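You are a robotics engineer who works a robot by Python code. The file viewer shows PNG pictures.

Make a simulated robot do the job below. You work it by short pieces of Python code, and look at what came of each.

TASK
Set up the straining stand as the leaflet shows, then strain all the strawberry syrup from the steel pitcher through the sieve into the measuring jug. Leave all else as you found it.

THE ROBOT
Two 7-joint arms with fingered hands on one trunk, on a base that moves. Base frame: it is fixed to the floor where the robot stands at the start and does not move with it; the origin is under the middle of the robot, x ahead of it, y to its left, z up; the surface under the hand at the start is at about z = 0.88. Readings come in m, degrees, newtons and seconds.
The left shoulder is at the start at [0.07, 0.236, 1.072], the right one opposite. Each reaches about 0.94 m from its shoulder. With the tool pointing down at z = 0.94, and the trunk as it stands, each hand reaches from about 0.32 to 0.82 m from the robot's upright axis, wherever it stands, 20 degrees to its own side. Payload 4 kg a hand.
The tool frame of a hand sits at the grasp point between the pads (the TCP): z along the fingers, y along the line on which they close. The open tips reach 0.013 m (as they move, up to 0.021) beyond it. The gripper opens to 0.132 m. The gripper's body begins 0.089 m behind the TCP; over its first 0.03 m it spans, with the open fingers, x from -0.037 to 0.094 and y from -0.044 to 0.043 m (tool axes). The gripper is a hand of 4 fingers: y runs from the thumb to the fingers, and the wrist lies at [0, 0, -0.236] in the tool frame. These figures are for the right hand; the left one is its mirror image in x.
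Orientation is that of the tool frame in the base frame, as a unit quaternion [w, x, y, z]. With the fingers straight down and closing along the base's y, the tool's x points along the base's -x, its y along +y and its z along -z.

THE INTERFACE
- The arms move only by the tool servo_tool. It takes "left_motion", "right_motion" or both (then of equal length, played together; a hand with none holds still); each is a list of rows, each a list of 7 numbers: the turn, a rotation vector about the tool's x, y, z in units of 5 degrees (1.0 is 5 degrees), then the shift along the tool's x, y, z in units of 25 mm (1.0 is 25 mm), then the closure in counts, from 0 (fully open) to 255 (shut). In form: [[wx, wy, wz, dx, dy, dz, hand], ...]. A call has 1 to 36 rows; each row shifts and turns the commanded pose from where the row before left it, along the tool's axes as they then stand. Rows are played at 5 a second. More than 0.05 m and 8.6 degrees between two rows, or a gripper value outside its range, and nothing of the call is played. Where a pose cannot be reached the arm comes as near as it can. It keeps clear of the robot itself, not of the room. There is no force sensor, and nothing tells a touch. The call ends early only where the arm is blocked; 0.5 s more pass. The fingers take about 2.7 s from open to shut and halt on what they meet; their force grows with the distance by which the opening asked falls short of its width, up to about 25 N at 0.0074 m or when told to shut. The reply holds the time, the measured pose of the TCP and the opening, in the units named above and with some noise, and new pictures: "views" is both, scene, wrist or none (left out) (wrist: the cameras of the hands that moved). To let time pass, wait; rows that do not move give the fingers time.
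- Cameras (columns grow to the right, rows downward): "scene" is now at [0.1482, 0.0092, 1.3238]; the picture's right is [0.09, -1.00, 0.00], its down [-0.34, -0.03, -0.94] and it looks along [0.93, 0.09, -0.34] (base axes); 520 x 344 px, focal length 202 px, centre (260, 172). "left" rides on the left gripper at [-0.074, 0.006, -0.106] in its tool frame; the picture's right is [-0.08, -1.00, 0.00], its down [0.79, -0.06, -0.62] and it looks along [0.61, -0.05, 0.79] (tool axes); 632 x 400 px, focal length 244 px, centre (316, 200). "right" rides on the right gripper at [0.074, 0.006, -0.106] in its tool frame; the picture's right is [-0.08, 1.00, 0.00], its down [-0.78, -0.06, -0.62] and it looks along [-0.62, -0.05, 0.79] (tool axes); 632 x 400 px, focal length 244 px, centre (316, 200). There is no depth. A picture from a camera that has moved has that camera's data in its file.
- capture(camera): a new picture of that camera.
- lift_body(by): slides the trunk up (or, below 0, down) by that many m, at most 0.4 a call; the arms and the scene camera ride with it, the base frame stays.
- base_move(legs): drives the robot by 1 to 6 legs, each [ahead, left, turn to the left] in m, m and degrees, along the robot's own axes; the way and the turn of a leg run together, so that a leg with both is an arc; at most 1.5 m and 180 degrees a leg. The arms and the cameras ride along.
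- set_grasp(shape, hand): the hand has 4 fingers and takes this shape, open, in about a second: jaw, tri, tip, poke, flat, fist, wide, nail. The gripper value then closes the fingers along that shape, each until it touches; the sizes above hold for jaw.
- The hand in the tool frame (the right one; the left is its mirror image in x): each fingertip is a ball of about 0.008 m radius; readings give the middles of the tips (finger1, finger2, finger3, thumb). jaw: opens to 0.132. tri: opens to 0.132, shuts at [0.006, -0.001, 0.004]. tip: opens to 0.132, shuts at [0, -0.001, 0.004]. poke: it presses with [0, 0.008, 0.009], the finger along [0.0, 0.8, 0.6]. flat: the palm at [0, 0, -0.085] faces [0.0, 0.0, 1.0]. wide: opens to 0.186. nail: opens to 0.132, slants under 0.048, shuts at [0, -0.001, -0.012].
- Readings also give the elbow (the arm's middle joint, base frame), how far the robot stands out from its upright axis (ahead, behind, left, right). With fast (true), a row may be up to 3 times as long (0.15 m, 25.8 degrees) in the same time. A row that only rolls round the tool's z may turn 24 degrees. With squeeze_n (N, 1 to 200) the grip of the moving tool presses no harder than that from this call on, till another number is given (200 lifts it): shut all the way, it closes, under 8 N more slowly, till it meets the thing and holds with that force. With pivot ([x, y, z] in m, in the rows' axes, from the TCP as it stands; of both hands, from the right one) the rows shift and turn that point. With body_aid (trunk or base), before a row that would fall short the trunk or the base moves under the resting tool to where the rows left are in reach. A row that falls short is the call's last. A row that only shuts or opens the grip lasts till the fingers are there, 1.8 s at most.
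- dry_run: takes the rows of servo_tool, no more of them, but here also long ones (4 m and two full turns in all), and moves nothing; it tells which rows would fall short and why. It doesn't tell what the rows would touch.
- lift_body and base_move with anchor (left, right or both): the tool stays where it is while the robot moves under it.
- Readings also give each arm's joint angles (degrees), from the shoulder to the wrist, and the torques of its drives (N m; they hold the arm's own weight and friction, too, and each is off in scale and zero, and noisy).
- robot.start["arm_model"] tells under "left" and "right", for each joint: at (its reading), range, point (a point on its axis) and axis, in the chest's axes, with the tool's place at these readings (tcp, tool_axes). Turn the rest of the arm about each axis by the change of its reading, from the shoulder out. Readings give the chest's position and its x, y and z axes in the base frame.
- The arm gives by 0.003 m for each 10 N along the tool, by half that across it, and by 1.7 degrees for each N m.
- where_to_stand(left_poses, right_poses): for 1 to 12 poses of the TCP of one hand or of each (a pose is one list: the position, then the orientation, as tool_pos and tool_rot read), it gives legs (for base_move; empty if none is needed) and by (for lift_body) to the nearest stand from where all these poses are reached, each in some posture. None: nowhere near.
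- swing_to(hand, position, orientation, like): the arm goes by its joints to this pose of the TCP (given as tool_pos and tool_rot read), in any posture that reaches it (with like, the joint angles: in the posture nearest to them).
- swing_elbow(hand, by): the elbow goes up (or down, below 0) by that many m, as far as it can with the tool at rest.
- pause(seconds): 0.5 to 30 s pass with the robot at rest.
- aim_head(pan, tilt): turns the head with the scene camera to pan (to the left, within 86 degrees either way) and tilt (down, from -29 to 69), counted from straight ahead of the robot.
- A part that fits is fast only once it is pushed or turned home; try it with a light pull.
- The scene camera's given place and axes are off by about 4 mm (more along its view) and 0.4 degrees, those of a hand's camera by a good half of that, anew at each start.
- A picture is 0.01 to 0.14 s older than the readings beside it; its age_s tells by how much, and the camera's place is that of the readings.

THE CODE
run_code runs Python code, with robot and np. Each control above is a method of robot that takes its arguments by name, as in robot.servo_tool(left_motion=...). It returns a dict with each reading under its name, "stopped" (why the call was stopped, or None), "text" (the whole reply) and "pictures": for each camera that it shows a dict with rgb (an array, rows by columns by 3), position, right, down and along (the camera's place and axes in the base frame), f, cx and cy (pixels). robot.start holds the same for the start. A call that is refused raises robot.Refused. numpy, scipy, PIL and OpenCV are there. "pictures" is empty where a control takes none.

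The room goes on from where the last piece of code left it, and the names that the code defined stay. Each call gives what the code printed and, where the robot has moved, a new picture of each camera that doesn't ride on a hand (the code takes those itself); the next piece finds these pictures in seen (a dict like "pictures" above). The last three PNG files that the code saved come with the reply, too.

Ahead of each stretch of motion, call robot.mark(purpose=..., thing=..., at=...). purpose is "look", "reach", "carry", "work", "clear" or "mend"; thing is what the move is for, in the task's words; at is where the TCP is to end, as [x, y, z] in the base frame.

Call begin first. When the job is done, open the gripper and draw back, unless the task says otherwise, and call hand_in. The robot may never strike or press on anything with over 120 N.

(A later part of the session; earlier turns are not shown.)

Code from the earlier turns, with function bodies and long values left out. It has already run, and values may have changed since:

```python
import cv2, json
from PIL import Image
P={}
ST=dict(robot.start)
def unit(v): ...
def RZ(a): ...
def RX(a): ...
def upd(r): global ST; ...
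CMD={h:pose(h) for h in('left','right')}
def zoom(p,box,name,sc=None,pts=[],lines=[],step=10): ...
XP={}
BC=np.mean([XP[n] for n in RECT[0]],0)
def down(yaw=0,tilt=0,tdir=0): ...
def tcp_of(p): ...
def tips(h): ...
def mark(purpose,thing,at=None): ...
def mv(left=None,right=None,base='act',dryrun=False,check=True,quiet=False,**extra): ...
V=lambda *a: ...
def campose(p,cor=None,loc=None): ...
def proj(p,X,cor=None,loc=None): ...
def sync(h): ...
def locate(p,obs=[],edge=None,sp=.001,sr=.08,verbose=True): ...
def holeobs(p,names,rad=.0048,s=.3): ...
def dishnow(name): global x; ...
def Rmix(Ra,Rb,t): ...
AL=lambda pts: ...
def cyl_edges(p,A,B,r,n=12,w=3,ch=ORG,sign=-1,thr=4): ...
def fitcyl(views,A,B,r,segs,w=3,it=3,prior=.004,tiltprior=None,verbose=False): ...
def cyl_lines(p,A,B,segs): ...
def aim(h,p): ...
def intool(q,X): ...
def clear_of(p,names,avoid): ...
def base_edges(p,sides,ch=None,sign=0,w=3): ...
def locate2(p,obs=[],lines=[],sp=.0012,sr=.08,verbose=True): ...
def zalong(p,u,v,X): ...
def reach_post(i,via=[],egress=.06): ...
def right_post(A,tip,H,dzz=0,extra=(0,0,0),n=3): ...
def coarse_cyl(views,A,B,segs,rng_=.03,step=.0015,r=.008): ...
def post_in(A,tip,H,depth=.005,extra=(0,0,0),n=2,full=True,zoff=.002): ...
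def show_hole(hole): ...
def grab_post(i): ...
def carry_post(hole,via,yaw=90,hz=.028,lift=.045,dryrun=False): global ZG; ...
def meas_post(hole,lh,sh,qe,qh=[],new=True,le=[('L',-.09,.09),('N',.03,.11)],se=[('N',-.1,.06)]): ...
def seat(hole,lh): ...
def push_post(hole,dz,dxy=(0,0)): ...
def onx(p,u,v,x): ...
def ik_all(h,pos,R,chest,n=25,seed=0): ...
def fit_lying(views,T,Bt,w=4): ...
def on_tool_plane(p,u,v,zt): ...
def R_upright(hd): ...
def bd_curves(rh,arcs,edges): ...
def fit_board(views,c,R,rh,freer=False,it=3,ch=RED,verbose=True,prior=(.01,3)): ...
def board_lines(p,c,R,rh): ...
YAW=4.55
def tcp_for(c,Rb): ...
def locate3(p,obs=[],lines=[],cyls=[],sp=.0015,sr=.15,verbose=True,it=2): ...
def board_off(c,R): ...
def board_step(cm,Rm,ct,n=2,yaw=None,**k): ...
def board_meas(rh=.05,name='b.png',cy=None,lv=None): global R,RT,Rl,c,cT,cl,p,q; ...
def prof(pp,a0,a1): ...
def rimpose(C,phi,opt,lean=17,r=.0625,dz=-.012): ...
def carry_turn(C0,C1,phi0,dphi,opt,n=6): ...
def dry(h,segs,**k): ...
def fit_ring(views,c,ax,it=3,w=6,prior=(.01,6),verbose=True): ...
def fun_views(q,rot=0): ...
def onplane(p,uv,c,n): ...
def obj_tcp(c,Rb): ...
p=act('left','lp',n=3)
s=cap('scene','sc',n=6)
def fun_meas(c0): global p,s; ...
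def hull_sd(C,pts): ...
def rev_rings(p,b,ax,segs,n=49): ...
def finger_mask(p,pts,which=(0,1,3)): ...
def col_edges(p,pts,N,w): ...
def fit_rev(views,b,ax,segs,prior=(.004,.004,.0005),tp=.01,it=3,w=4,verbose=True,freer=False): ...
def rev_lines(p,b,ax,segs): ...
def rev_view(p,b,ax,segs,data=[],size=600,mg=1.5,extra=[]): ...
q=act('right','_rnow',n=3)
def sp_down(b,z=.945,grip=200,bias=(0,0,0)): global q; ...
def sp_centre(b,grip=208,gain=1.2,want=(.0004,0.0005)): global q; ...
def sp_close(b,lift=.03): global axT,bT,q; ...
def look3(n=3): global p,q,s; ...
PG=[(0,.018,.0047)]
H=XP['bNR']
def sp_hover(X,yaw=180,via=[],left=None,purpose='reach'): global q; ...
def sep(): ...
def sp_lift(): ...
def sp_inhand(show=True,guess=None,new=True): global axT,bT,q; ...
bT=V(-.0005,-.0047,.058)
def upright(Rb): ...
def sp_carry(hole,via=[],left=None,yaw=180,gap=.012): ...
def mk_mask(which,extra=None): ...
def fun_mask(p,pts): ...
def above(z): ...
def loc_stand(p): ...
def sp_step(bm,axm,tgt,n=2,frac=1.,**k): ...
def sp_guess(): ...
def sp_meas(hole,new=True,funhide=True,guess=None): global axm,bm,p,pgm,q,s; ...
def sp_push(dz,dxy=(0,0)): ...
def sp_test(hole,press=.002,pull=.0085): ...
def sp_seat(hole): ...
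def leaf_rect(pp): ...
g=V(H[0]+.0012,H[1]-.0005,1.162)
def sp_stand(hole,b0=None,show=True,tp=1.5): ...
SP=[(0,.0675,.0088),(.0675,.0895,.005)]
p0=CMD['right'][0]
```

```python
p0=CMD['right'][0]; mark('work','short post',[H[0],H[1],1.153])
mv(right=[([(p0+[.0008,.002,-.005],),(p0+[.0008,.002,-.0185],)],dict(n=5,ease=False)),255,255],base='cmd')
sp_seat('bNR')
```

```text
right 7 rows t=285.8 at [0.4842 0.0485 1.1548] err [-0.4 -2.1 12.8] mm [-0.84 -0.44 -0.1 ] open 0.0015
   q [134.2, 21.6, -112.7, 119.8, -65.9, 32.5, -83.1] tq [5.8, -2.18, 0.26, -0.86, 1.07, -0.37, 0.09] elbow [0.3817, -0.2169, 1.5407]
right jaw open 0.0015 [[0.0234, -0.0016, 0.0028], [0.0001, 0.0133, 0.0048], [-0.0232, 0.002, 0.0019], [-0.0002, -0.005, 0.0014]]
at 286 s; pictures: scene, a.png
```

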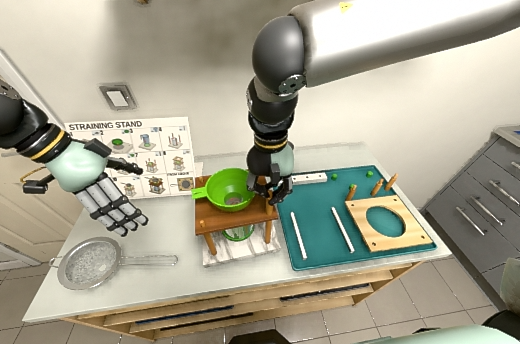

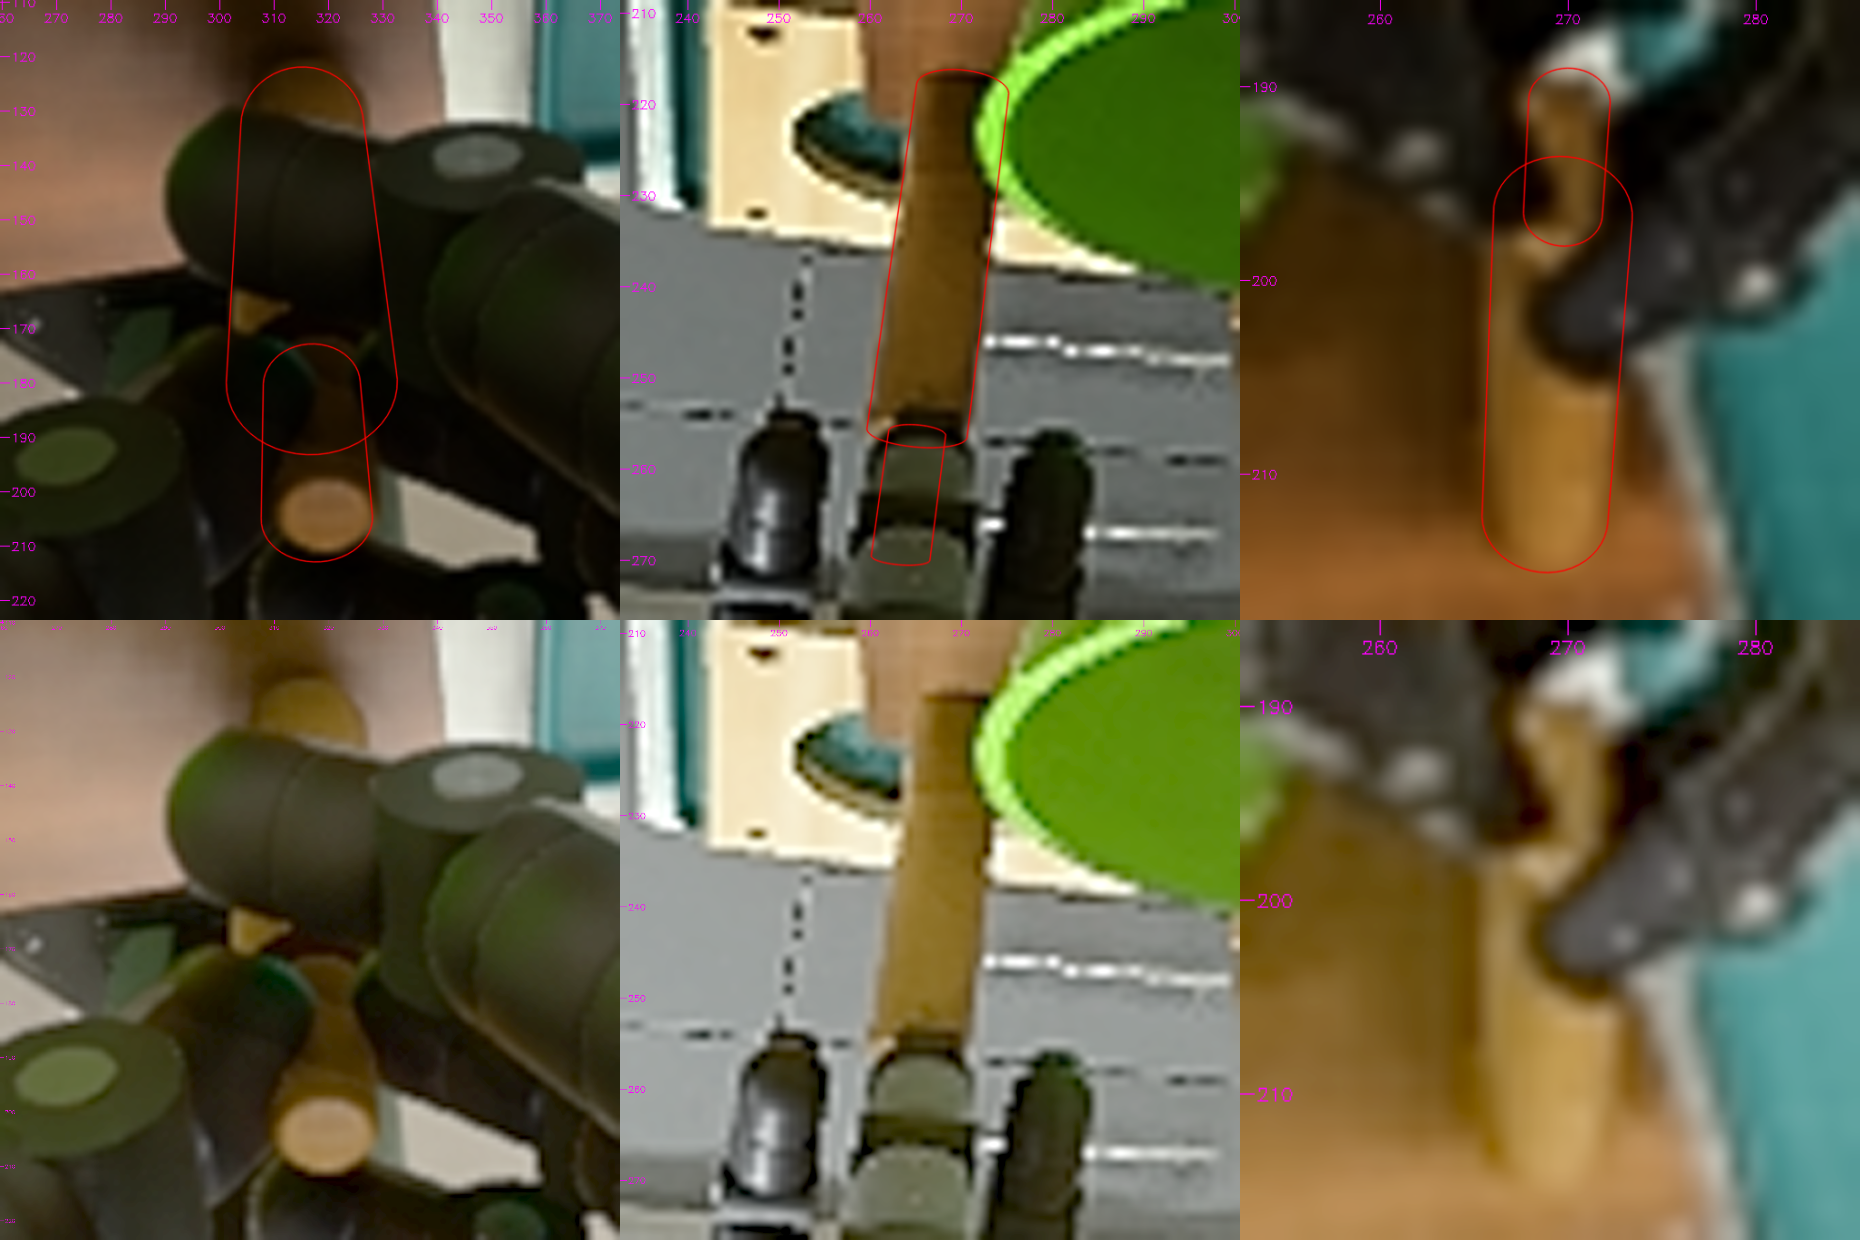

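```python
p0=CMD['right'][0]
mv(right=[([(p0+[0,0,.0185],)],dict(n=4,ease=False))],base='cmd')
sp_seat('bNR')
```

```text
right 4 rows t=287.1 at [0.4852 0.0488 1.1599] err [ 0.6 -1.8 -0.6] mm [-0.59 -0.06  0.13] open 0.0
   q [134.7, 22.0, -112.1, 119.8, -66.2, 33.5, -83.5] tq [16.88, 0.88, 8.15, -6.67, 0.44, -0.14, 0.14] elbow [0.3765, -0.2191, 1.5408]
right jaw open 0.0 [[0.0234, -0.0016, 0.0028], [-0.0002, 0.0139, 0.0072], [-0.0232, 0.002, 0.0019], [0.0001, -0.0043, 0.0012]]
at 287 s; pictures: scene, a.png
```

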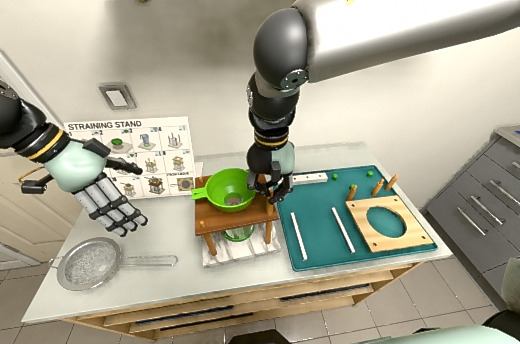

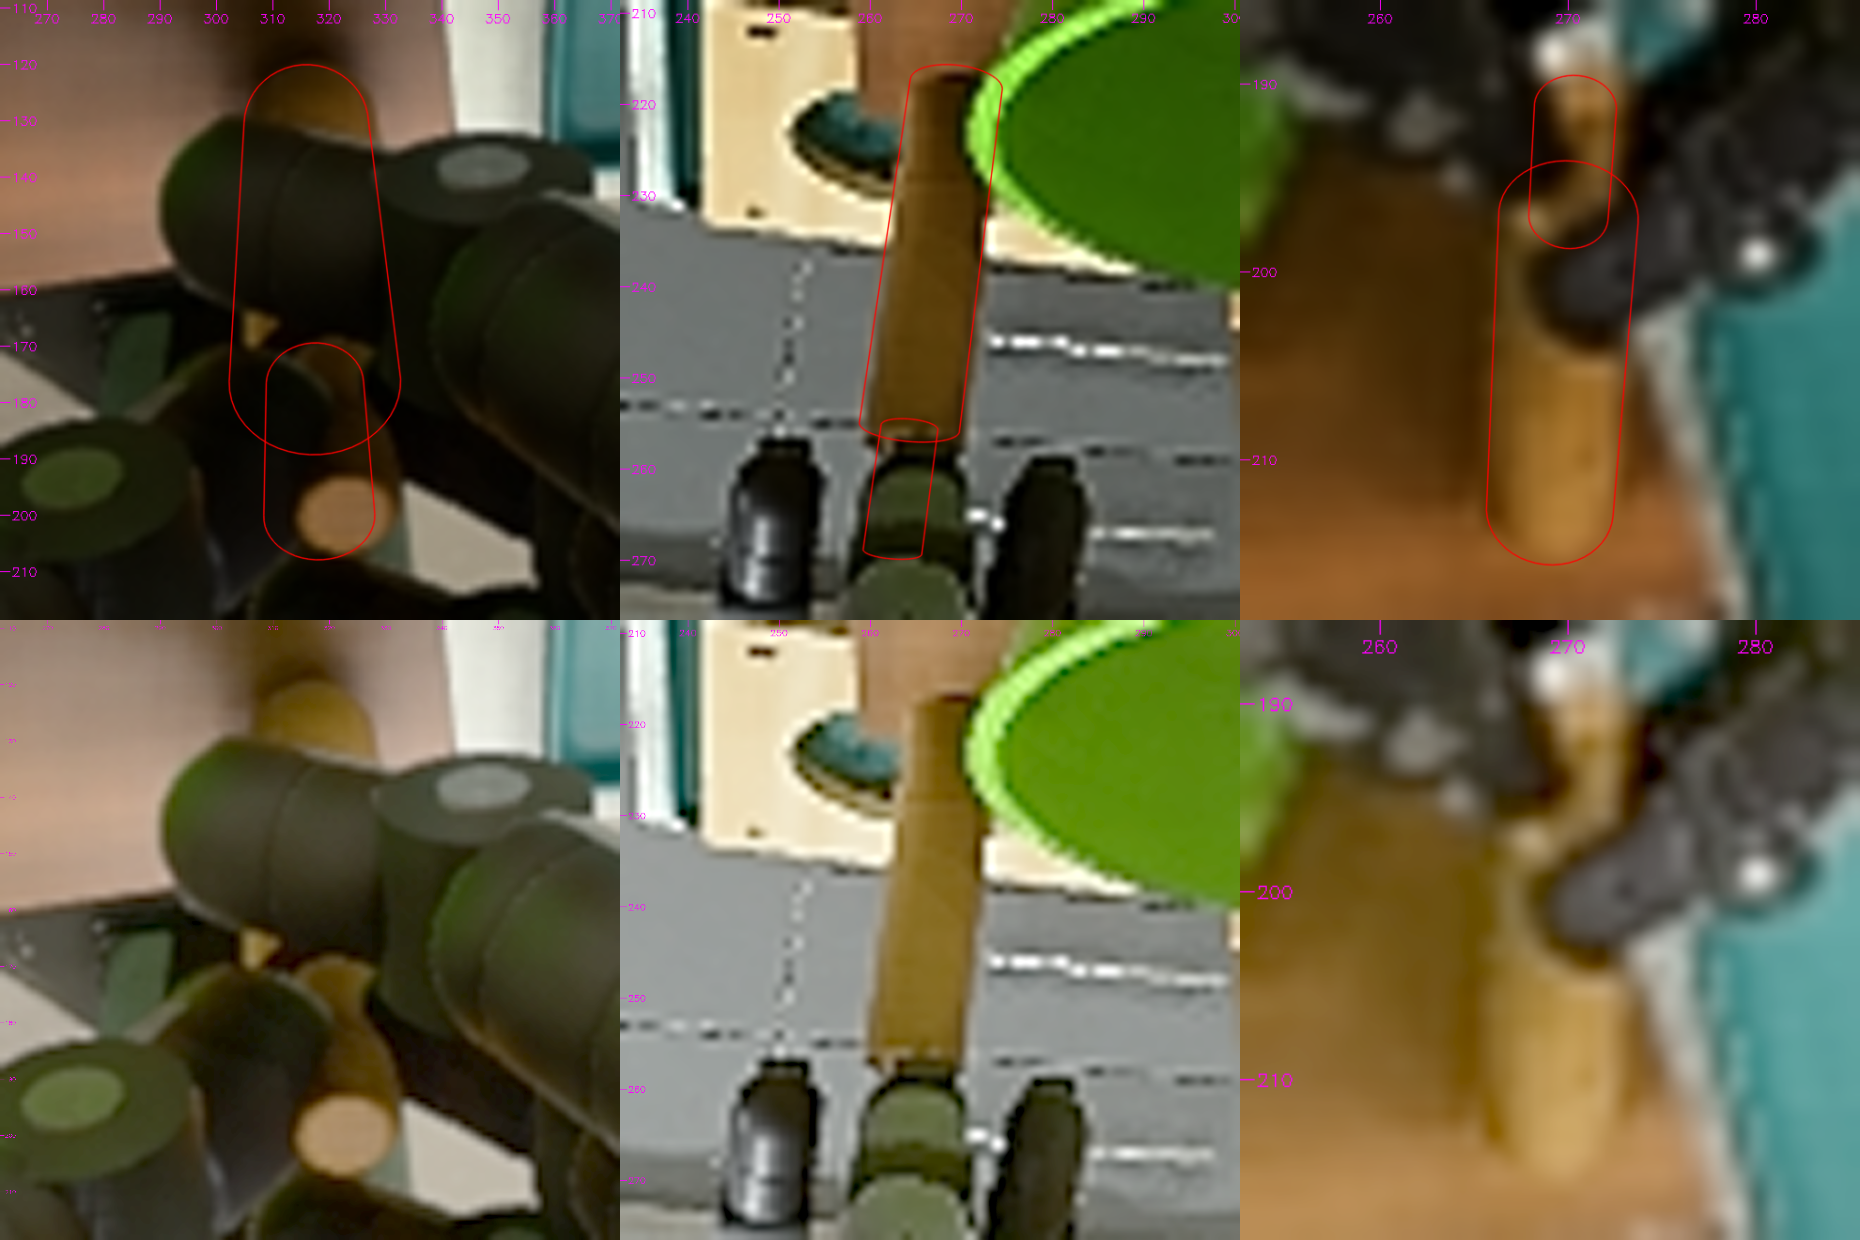

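```python
p0=CMD['right'][0]
mv(right=[([(p0+[-.001,.0022,.001],),(p0+[-.001,.0022,.005],)],dict(n=3,ease=False))],base='cmd')
sp_seat('bNR')
```

```text
right 3 rows t=288.1 at [0.4839 0.0514 1.164 ] err [ 0.3 -1.5 -1.5] mm [-0.49 -0.09  0.11] open 0.0
   q [135.2, 21.8, -111.7, 119.5, -66.5, 34.3, -83.5] tq [16.53, 0.29, 7.66, -7.37, 0.42, -0.03, 0.06] elbow [0.3767, -0.2181, 1.5434]
right jaw open 0.0 [[0.0234, -0.0016, 0.0028], [-0.0002, 0.0139, 0.0072], [-0.0232, 0.002, 0.0019], [0.0001, -0.0043, 0.0012]]
at 288 s; pictures: scene, a.png
```

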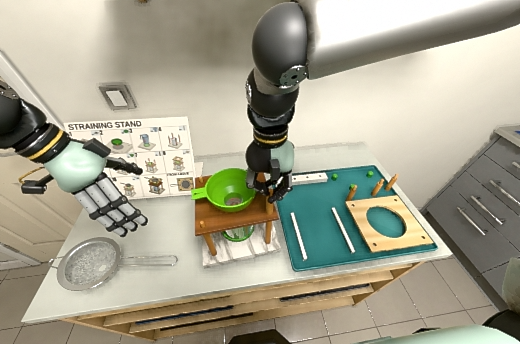

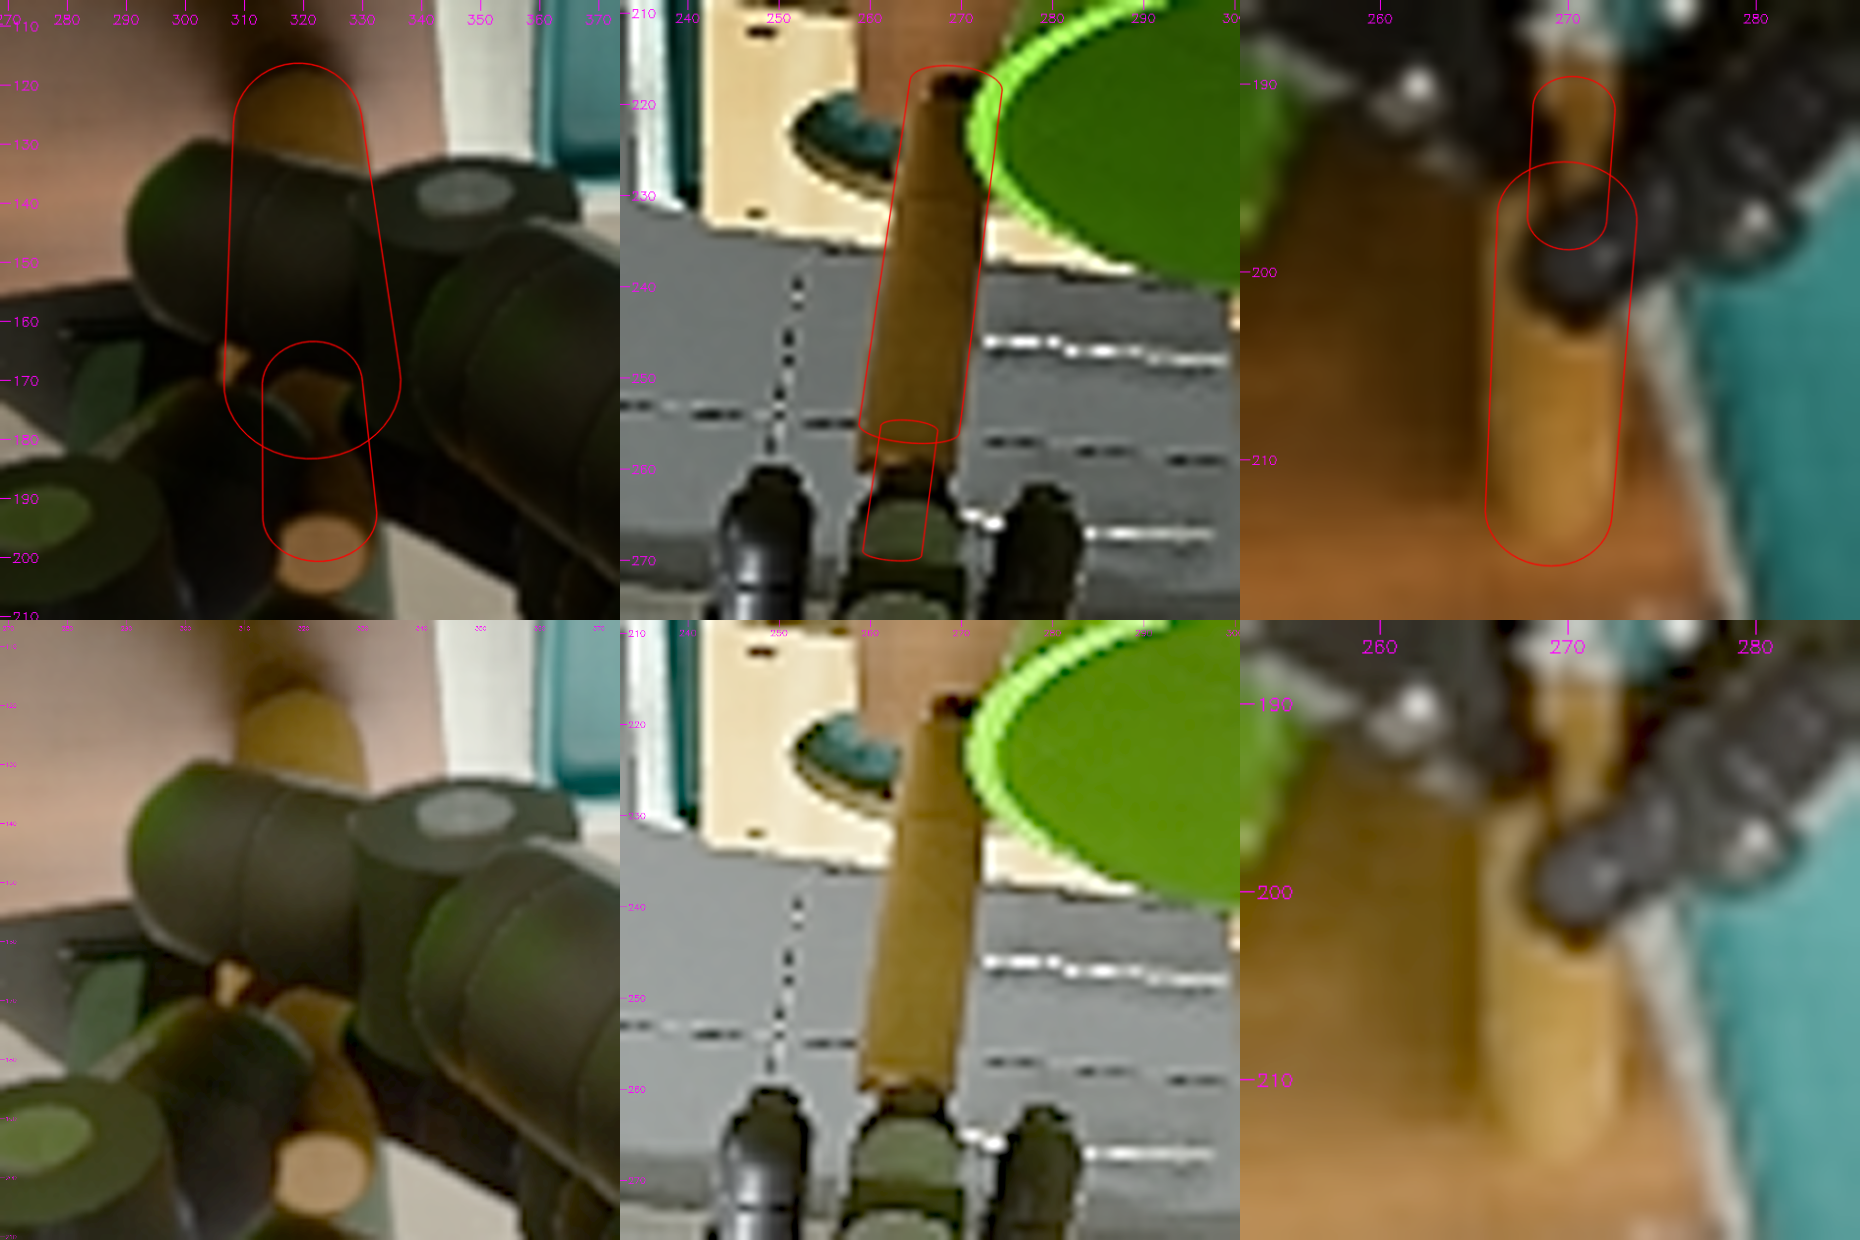

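```python
p0=CMD['right'][0]
mark('clear','short post',[H[0],H[1],1.19])
mv(right=[([(p0+[0,-.0005,-.0085],)],dict(n=2)),185,([(V(p0[0],p0[1]-.003,1.192),None,178)],dict(n=2,ease=False))],base='cmd',squeeze_n=200)
look3(); loc_stand(p); bq,aq=sp_stand('bNR')
import shutil; shutil.copy('a.png','c.png')
b=sp_hover(XP['s2t']+[.003,-.002,0],via=[(V(.53,-.08,1.185),)])
```

```text
right 5 rows t=290.3 at [0.4841 0.048  1.1916] err [ 0.5 -1.9 -0.4] mm [-0.24 -0.1   0.2 ] open 0.0401
   q [138.3, 22.4, -111.2, 118.2, -67.4, 38.1, -85.1] tq [15.44, 0.39, 6.63, -7.45, 0.02, 0.0, 0.02] elbow [0.3621, -0.2181, 1.5544]
rev b [0.4835 0.0433 1.076 ] tilt [ 0.23 -0.03] sd [0.34 0.14 0.69] [0.12 0.24] bias [0.07] n [112] rms 0.45
 peg base in tool [-0.4  4.6 40.6]
right 13 rows t=293.8 at [ 0.6168 -0.2997  0.9917] err [ 1.1 -2.4  1.7] mm [-0.32 -0.1   0.27] open 0.0402
   q [114.1, 52.7, -130.8, 88.3, -69.1, 14.5, -146.9] tq [19.96, -2.95, 8.79, -3.3, 0.07, -0.08, 0.13] elbow [0.3522, -0.377, 1.3908]
rev b [ 0.6142 -0.2974  0.8837] tilt [0. 0.] sd [0.74 0.11 1.37] [0.01 0.01] bias [0.18] n [115] rms 0.61
at 294 s; pictures: scene, a.png, c.png, b.png
```

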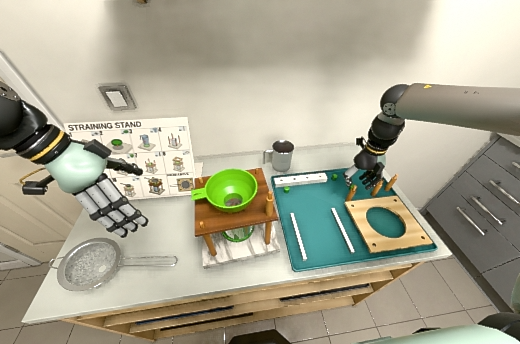

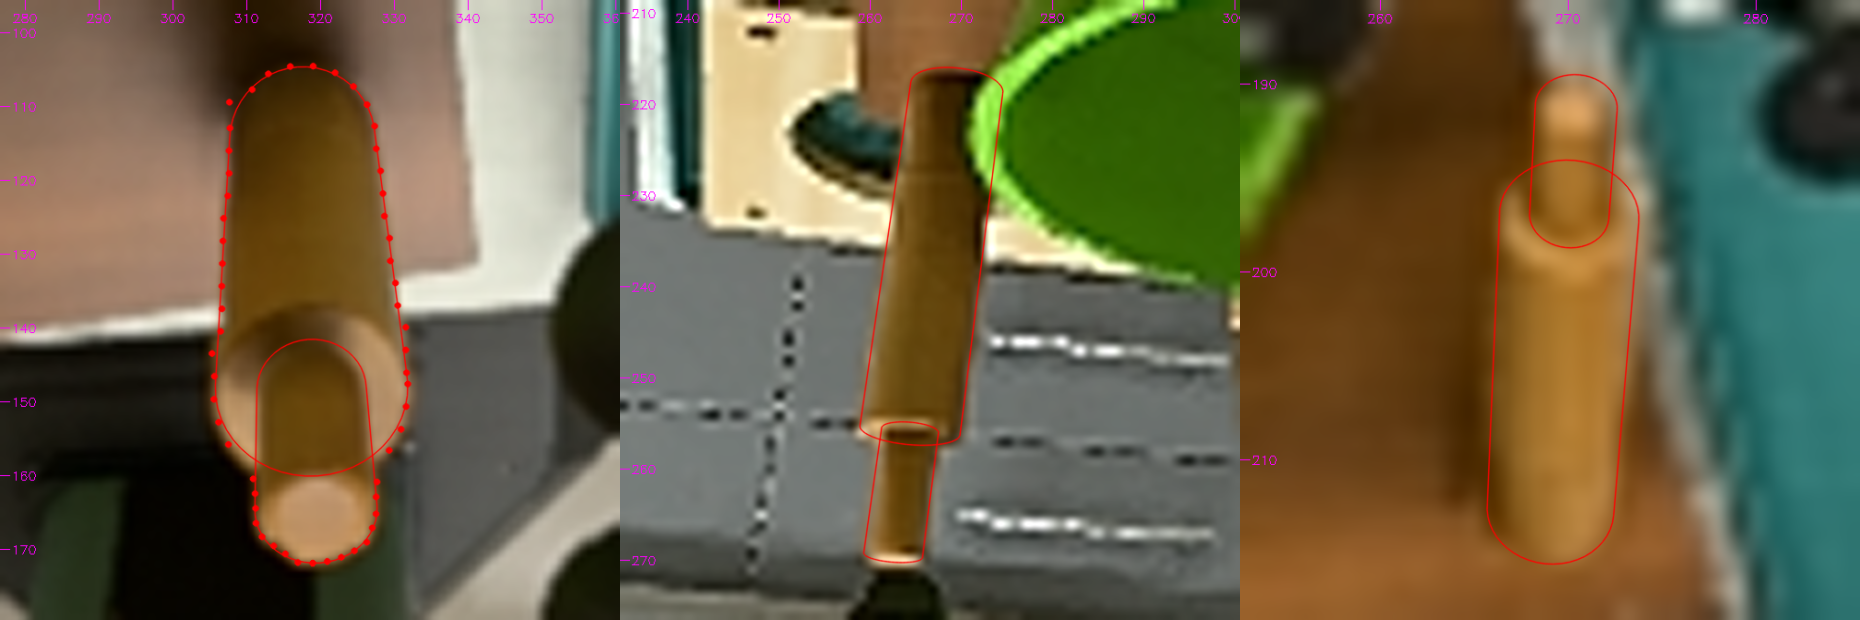

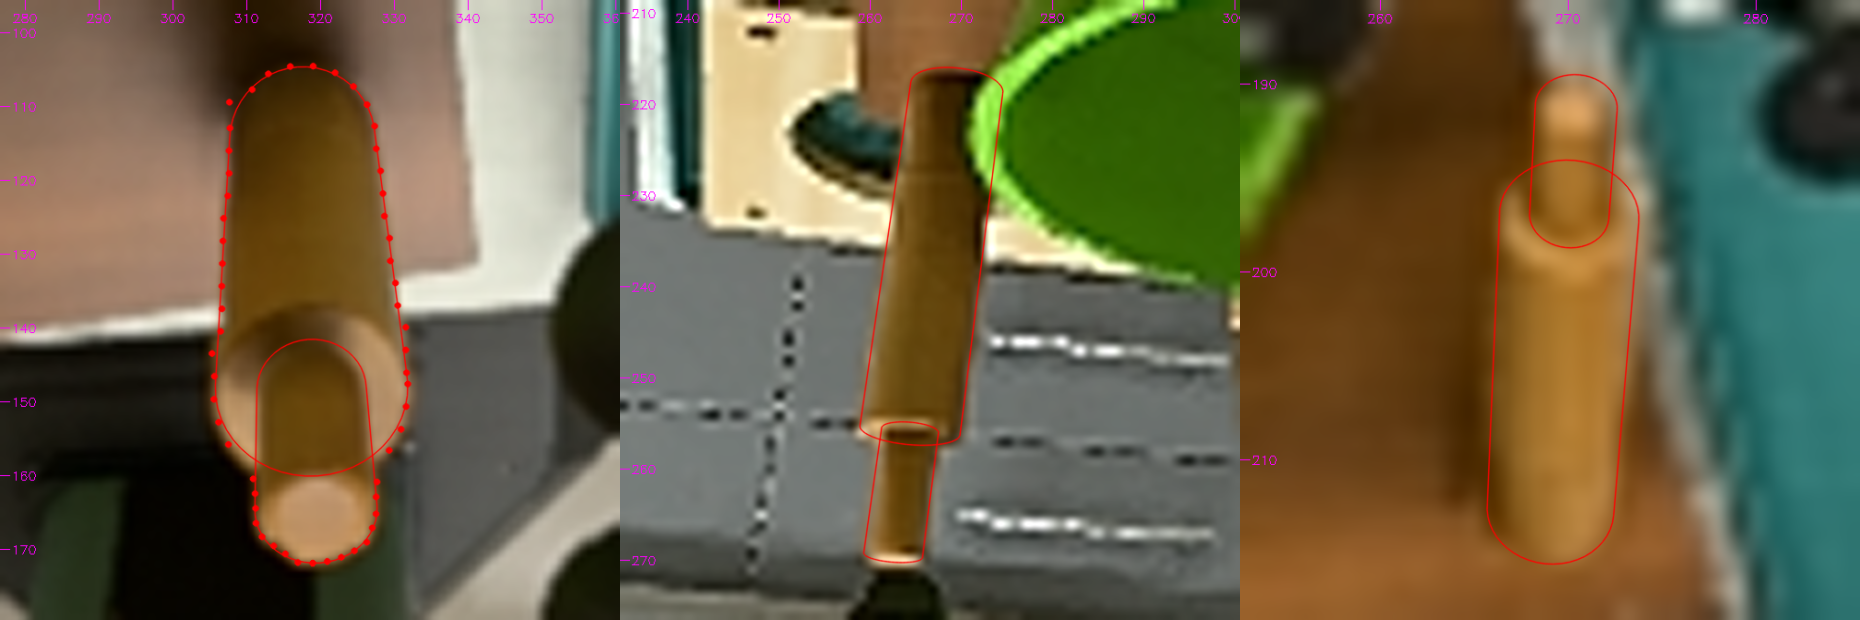

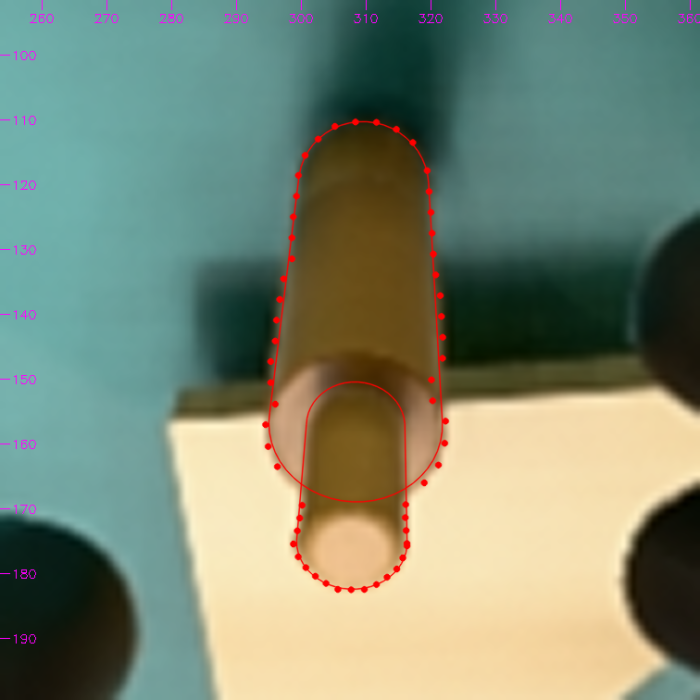

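```python
b=sp_down(b+[.0005,0,.002],bias=(-.0005,0,0))
```

```text
right 4 rows t=295.1 at [ 0.6134 -0.2973  0.9435] err [ 0.3 -2.3 -0.5] mm [-0.35 -0.05  0.1 ] open 0.0285
   q [107.3, 52.9, -128.9, 87.4, -65.5, 11.0, -146.6] tq [20.33, -2.07, 8.41, -2.8, 0.11, -0.07, 0.06] elbow [0.3592, -0.3745, 1.368]
rev b [ 0.6149 -0.2983  0.8827] tilt [0. 0.] sd [0.5  0.07 0.62] [0.01 0.01] bias [-0.06] n [127] rms 0.63
post top in tool [1.5 0.9 7.8]
right jaw open 0.0285 [[0.023, 0.0219, 0.0049], [-0.0005, 0.0236, 0.0045], [-0.0231, 0.0219, 0.0057], [0.0006, -0.0219, 0.0027]]
at 295 s; pictures: scene, a.png
```

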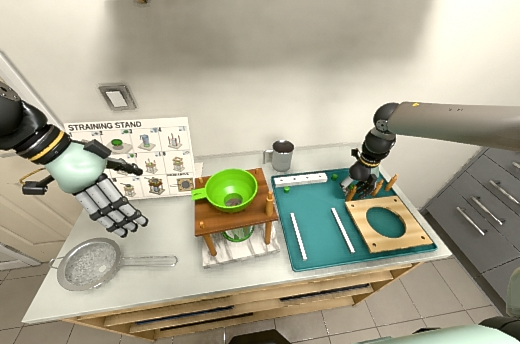

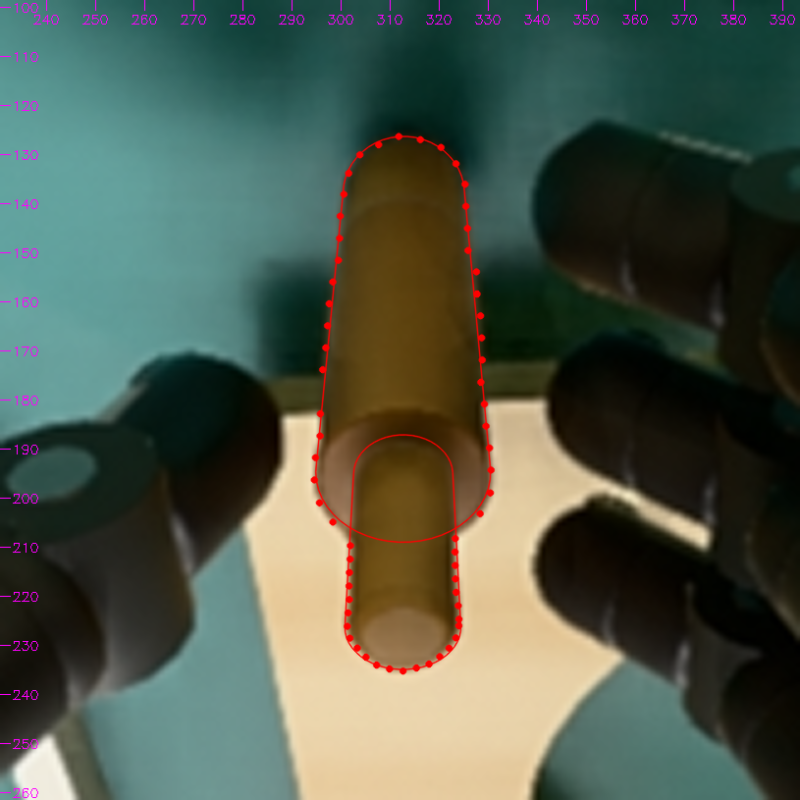

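```python
SP=[(0,.066,.0087),(.066,.088,.0049)]
b,ax,data=fit_rev([(q,finger_mask)],V(b[0],b[1],.8865),V(0,0,1),SP,w=4); print((intool(q,b+[0,0,.053])*1000).round(1))
b,e=sp_centre(b,grip=206,gain=.9,want=(.0004,.0005))
```

```text
rev b [ 0.6163 -0.2984  0.8857] tilt [0. 0.] sd [0.5  0.07 0.62] [0.01 0.01] bias [-0.15] n [125] rms 0.61
[2.9 1.1 4.9]
right 1 rows t=295.8 at [ 0.6171 -0.2957  0.9451] err [ 1.8 -0.2  1.1] mm [-0.25  0.06  0.19] open 0.0253
   q [107.2, 52.4, -128.8, 86.7, -65.5, 11.5, -146.9] tq [20.32, -2.33, 8.38, -2.84, 0.03, -0.08, 0.11] elbow [0.359, -0.3737, 1.3705]
rev b [ 0.6163 -0.2962  0.8856] tilt [ 0. -0.] sd [0.34 0.06 0.39] [0.01 0.01] bias [-0.09] n [127] rms 0.6
post top in tool [-0.8  0.4  6.5]
at 296 s; pictures: scene
```

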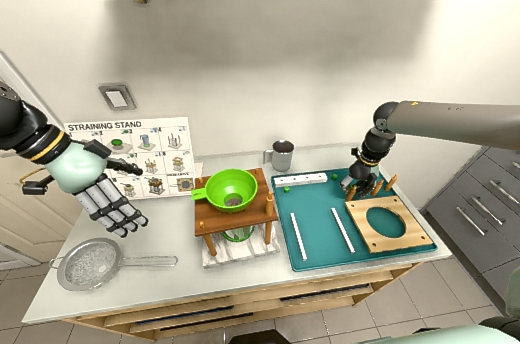

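```python
def sp_guess():
    T=np.array(ST['right_fingertips']); m=(T[1]+T[3])/2; d=T[1]-T[3]; a=unit(V(0,d[2],-d[1])); m[0]=0; m[1]+=.001
    return m-a*.0545,a
def sp_grip(dxy=(0,0),sq=8):
    p0=CMD['right'][0]
    mv(right=[([(p0+[dxy[0],dxy[1],0],None,216)],dict(n=1)),255,255,255],base='cmd',squeeze_n=sq); tips('right'); print('sep',sep())
    for i in range(3):
        if sep()<.0328: break
        upd(robot.pause(seconds=.5)); tips('right'); print('sep',sep())
    return sep()<.0328
def sp_lift():
    p0=CMD['right'][0]; mark('carry','short post',p0+[0,0,.024])
    mv(right=[([(p0+[0,0,.024],)],dict(n=3,ease=False))],base='cmd'); tips('right'); sp_inhand()
if sp_grip((-.0006,0)): sp_lift()
```

```text
right 4 rows t=297.9 at [ 0.6151 -0.2977  0.9453] err [ 0.4 -2.2  1.3] mm [-0.24 -0.01  0.2 ] open 0.0102
   q [107.2, 52.5, -128.8, 86.9, -65.5, 11.3, -146.8] tq [19.78, -2.26, 8.55, -3.24, 0.1, 0.02, 0.08] elbow [0.3609, -0.3771, 1.3699]
right jaw open 0.0102 [[0.0224, 0.005, 0.0049], [0.0007, 0.0151, 0.0054], [-0.023, 0.0063, 0.0052], [0.0004, -0.0177, 0.003]]
sep 0.032889055930506735
right jaw open 0.0084 [[0.0236, 0.0036, 0.0052], [0.0003, 0.0145, 0.0049], [-0.023, 0.0063, 0.0052], [0.0005, -0.0168, 0.0029]]
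sep 0.03136447034464316
right 3 rows t=299.4 at [ 0.6163 -0.2973  0.9702] err [ 1.6 -1.8  2.2] mm [-0.27 -0.12  0.17] open 0.0057
   q [110.0, 53.1, -128.2, 87.8, -68.4, 12.3, -147.0] tq [19.7, -3.05, 8.65, -3.5, 0.07, 0.06, 0.02] elbow [0.3541, -0.3796, 1.3781]
right jaw open 0.0057 [[0.0222, -0.0019, 0.004], [0.0009, 0.0161, 0.0065], [-0.023, 0.0022, 0.0031], [0.0001, -0.0141, 0.0029]]
rev b [ 0.6121 -0.3     0.9643] tilt [ 0.87 -6.97] sd [0.9  0.11 1.06] [0.25 0.92] bias [0.27] n [68] rms 0.7
pinch in tool [-4.3  2.6  5.9] bottom [-5.1 -4.1 58.5] [0.9623 7.2379] sep 0.0304
at 299 s; pictures: scene, a.png
```

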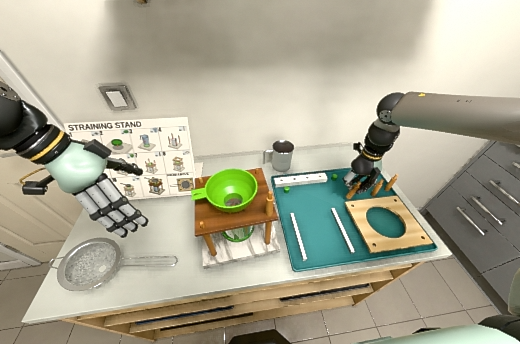

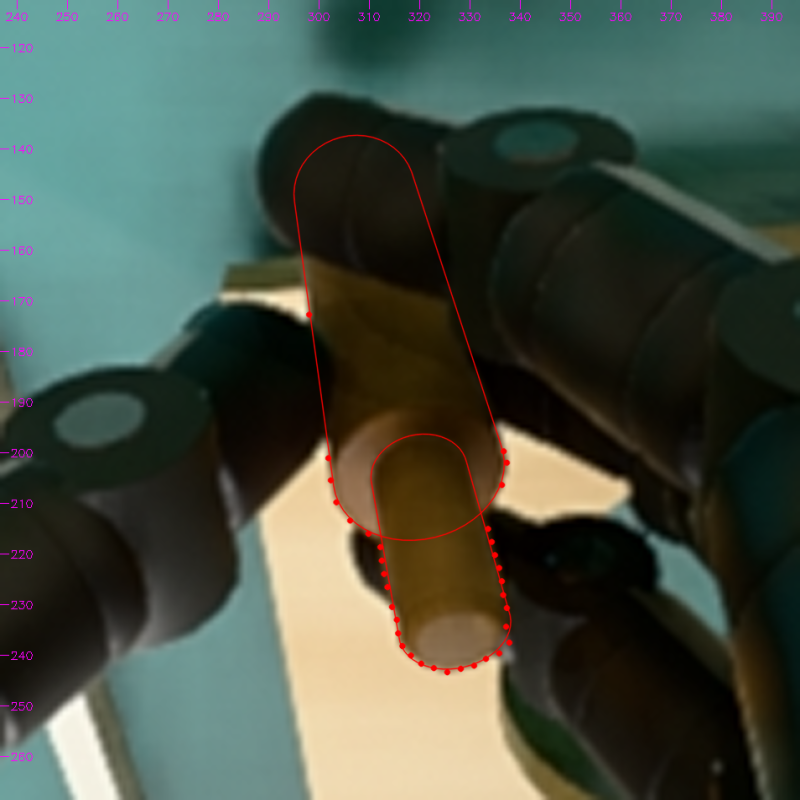

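```python
def sp_carry(hole,via=[],left=None,yaw=180,gap=.011):
    H=XP[hole]; Rt=upright(down(yaw)); p0=CMD['right'][0]
    tg=V(H[0],H[1],1.094+gap)-Rt@bT
    mark('carry','short post',tg)
    mv(right=[([(p0+[0,0,.07],)]+via+[(tg+[0,-.008,.035],Rt),(tg,Rt)],dict(v=.033,rad=.04))],left=left,base='cmd')
    robot.pause(seconds=.5)
def sp_meas(hole,new=True,funhide=True,guess=None,sides='LN'):
    global q,p,s,bm,axm,pgm
    if new: look3(); tips('right')
    P['qm%d'%len(P)]=q
    H=XP[hole]; loc_stand(p); locq(q,hole)
    tp,tR=tcp_of(q); tp=tp+q['loc'][:3]; g,a=guess or sp_guess(); ax=tR@a; top=tp+tR@(g+[-.002,0,0])+ax*.0545
    S2=[(s_[0]-.0545,s_[1]-.0545,s_[2]) for s_ in SP]
    fm=(lambda p_,x:fun_mask(p_,x)) if funhide else (lambda p_,x:np.zeros(len(x),bool))
    views=[(q,mk_mask((0,1,3))),(p,lambda p_,x:above(-.012)(p_,x)|fm(p_,x)),(s,mk_mask((2,),above(.012)))]
    t2,axm,data=fit_rev(views,top,ax,S2,w=6,it=5,tp=3,prior=(.003,.002,.002)); bm=t2-axm*.0545
    pgm=V(H[0],H[1],1.076)
    print('bottom-peg',((bm-pgm-[0,0,.018])*1000).round(1),'tilt',np.degrees(axm[:2]).round(1),'pinch in tool',(intool(q,t2)*1000).round(1),'sep',round(sep(),4))
    ims=[rev_view(pp,bm-axm*.03,axm,[(0,.11,.0001)],data,size=620,mg=1.2,extra=rev_lines(pp,bm,axm,SP)+rev_lines(pp,pgm,V(0,0,1),PG)) for pp in(q,p,s)]
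    im2=[]
    for pp,hw in((q,30),(p,20),(s,10)):
        c=proj(pp,pgm+[0,0,.018]); im2.append(cv2.resize(zoom(pp,(c[0]-hw,c[1]-hw*.7,c[0]+hw,c[1]+hw*.7),None,20),(620,434)))
    Image.fromarray(np.vstack([np.hstack(ims),np.hstack(im2)])).save('a.png')
DBC=V(BC[0]+.0008,BC[1]+.0004,1.076)
def locq(q,hole):
    """right camera placed by the dark board's edges near this corner"""
    ed={'bNR':[('N',-.10,-.085),('N',-.04,.0),('R',-.09,.0)],'bNL':[('N',.10,.104),('N',.02,.06),('L',-.07,-.03),('L',.02,.0)],'bFR':[('F',-.1,-.02),('R',.03,.09)],'bFL':[('F',.02,.1),('L',.03,.09)]}[hole]
    q['loc']=np.zeros(6)
    c_,R_,data=fit_board([(q,[],ed,[])],DBC,RZ(YAW),.05,prior=(.0015,.05),verbose=False,ch=None)
    q['loc'][:3]=DBC-c_; print('right loc',(q['loc'][:3]*1000).round(1),[len(d[4]) for d in data])
axT=unit(V(0,.12,-.99)); bT=V(-.003,-.004,.0585)
sp_carry('bNL',via=[(V(.57,-.06,1.2),),(V(.51,.12,1.22),)])
sp_meas('bNL',funhide=False); zoom(q,(0,0,632,300),'b.png',2,lines=board_lines(q,DBC,RZ(YAW),.05));
```

```text
right 23 rows t=305.2 at [0.4711 0.219  1.1624] err [-1.   0.9 -1.1] mm [-0.19 -0.03  0.12] open 0.0052
   q [133.1, -9.7, -106.8, 94.3, -69.9, 42.0, -77.7] tq [16.38, 5.27, 6.28, -7.96, -0.09, 0.07, 0.06] elbow [0.3889, -0.0255, 1.5406]
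right jaw open 0.0052 [[0.0222, -0.0019, 0.004], [0.0009, 0.0149, 0.0054], [-0.023, 0.0022, 0.0031], [0.0003, -0.015, 0.0031]]
right loc [-0.7  2.1  0.4] [4, 5, 8]
rev b [0.4679 0.2177 1.1568] tilt [-3.14  4.74] sd [0.23 0.1  0.36] [0.19 0.34] bias [0.39 0.02 0.15] n [63, 53, 20] rms 0.95
bottom-peg [ 1.8 -1.8  8.6] tilt [-3.1  4.7] pinch in tool [-3.5  1.6  5.2] sep 0.03
b.png origin 0 0 scale 2
at 306 s; pictures: scene, a.png, b.png
```

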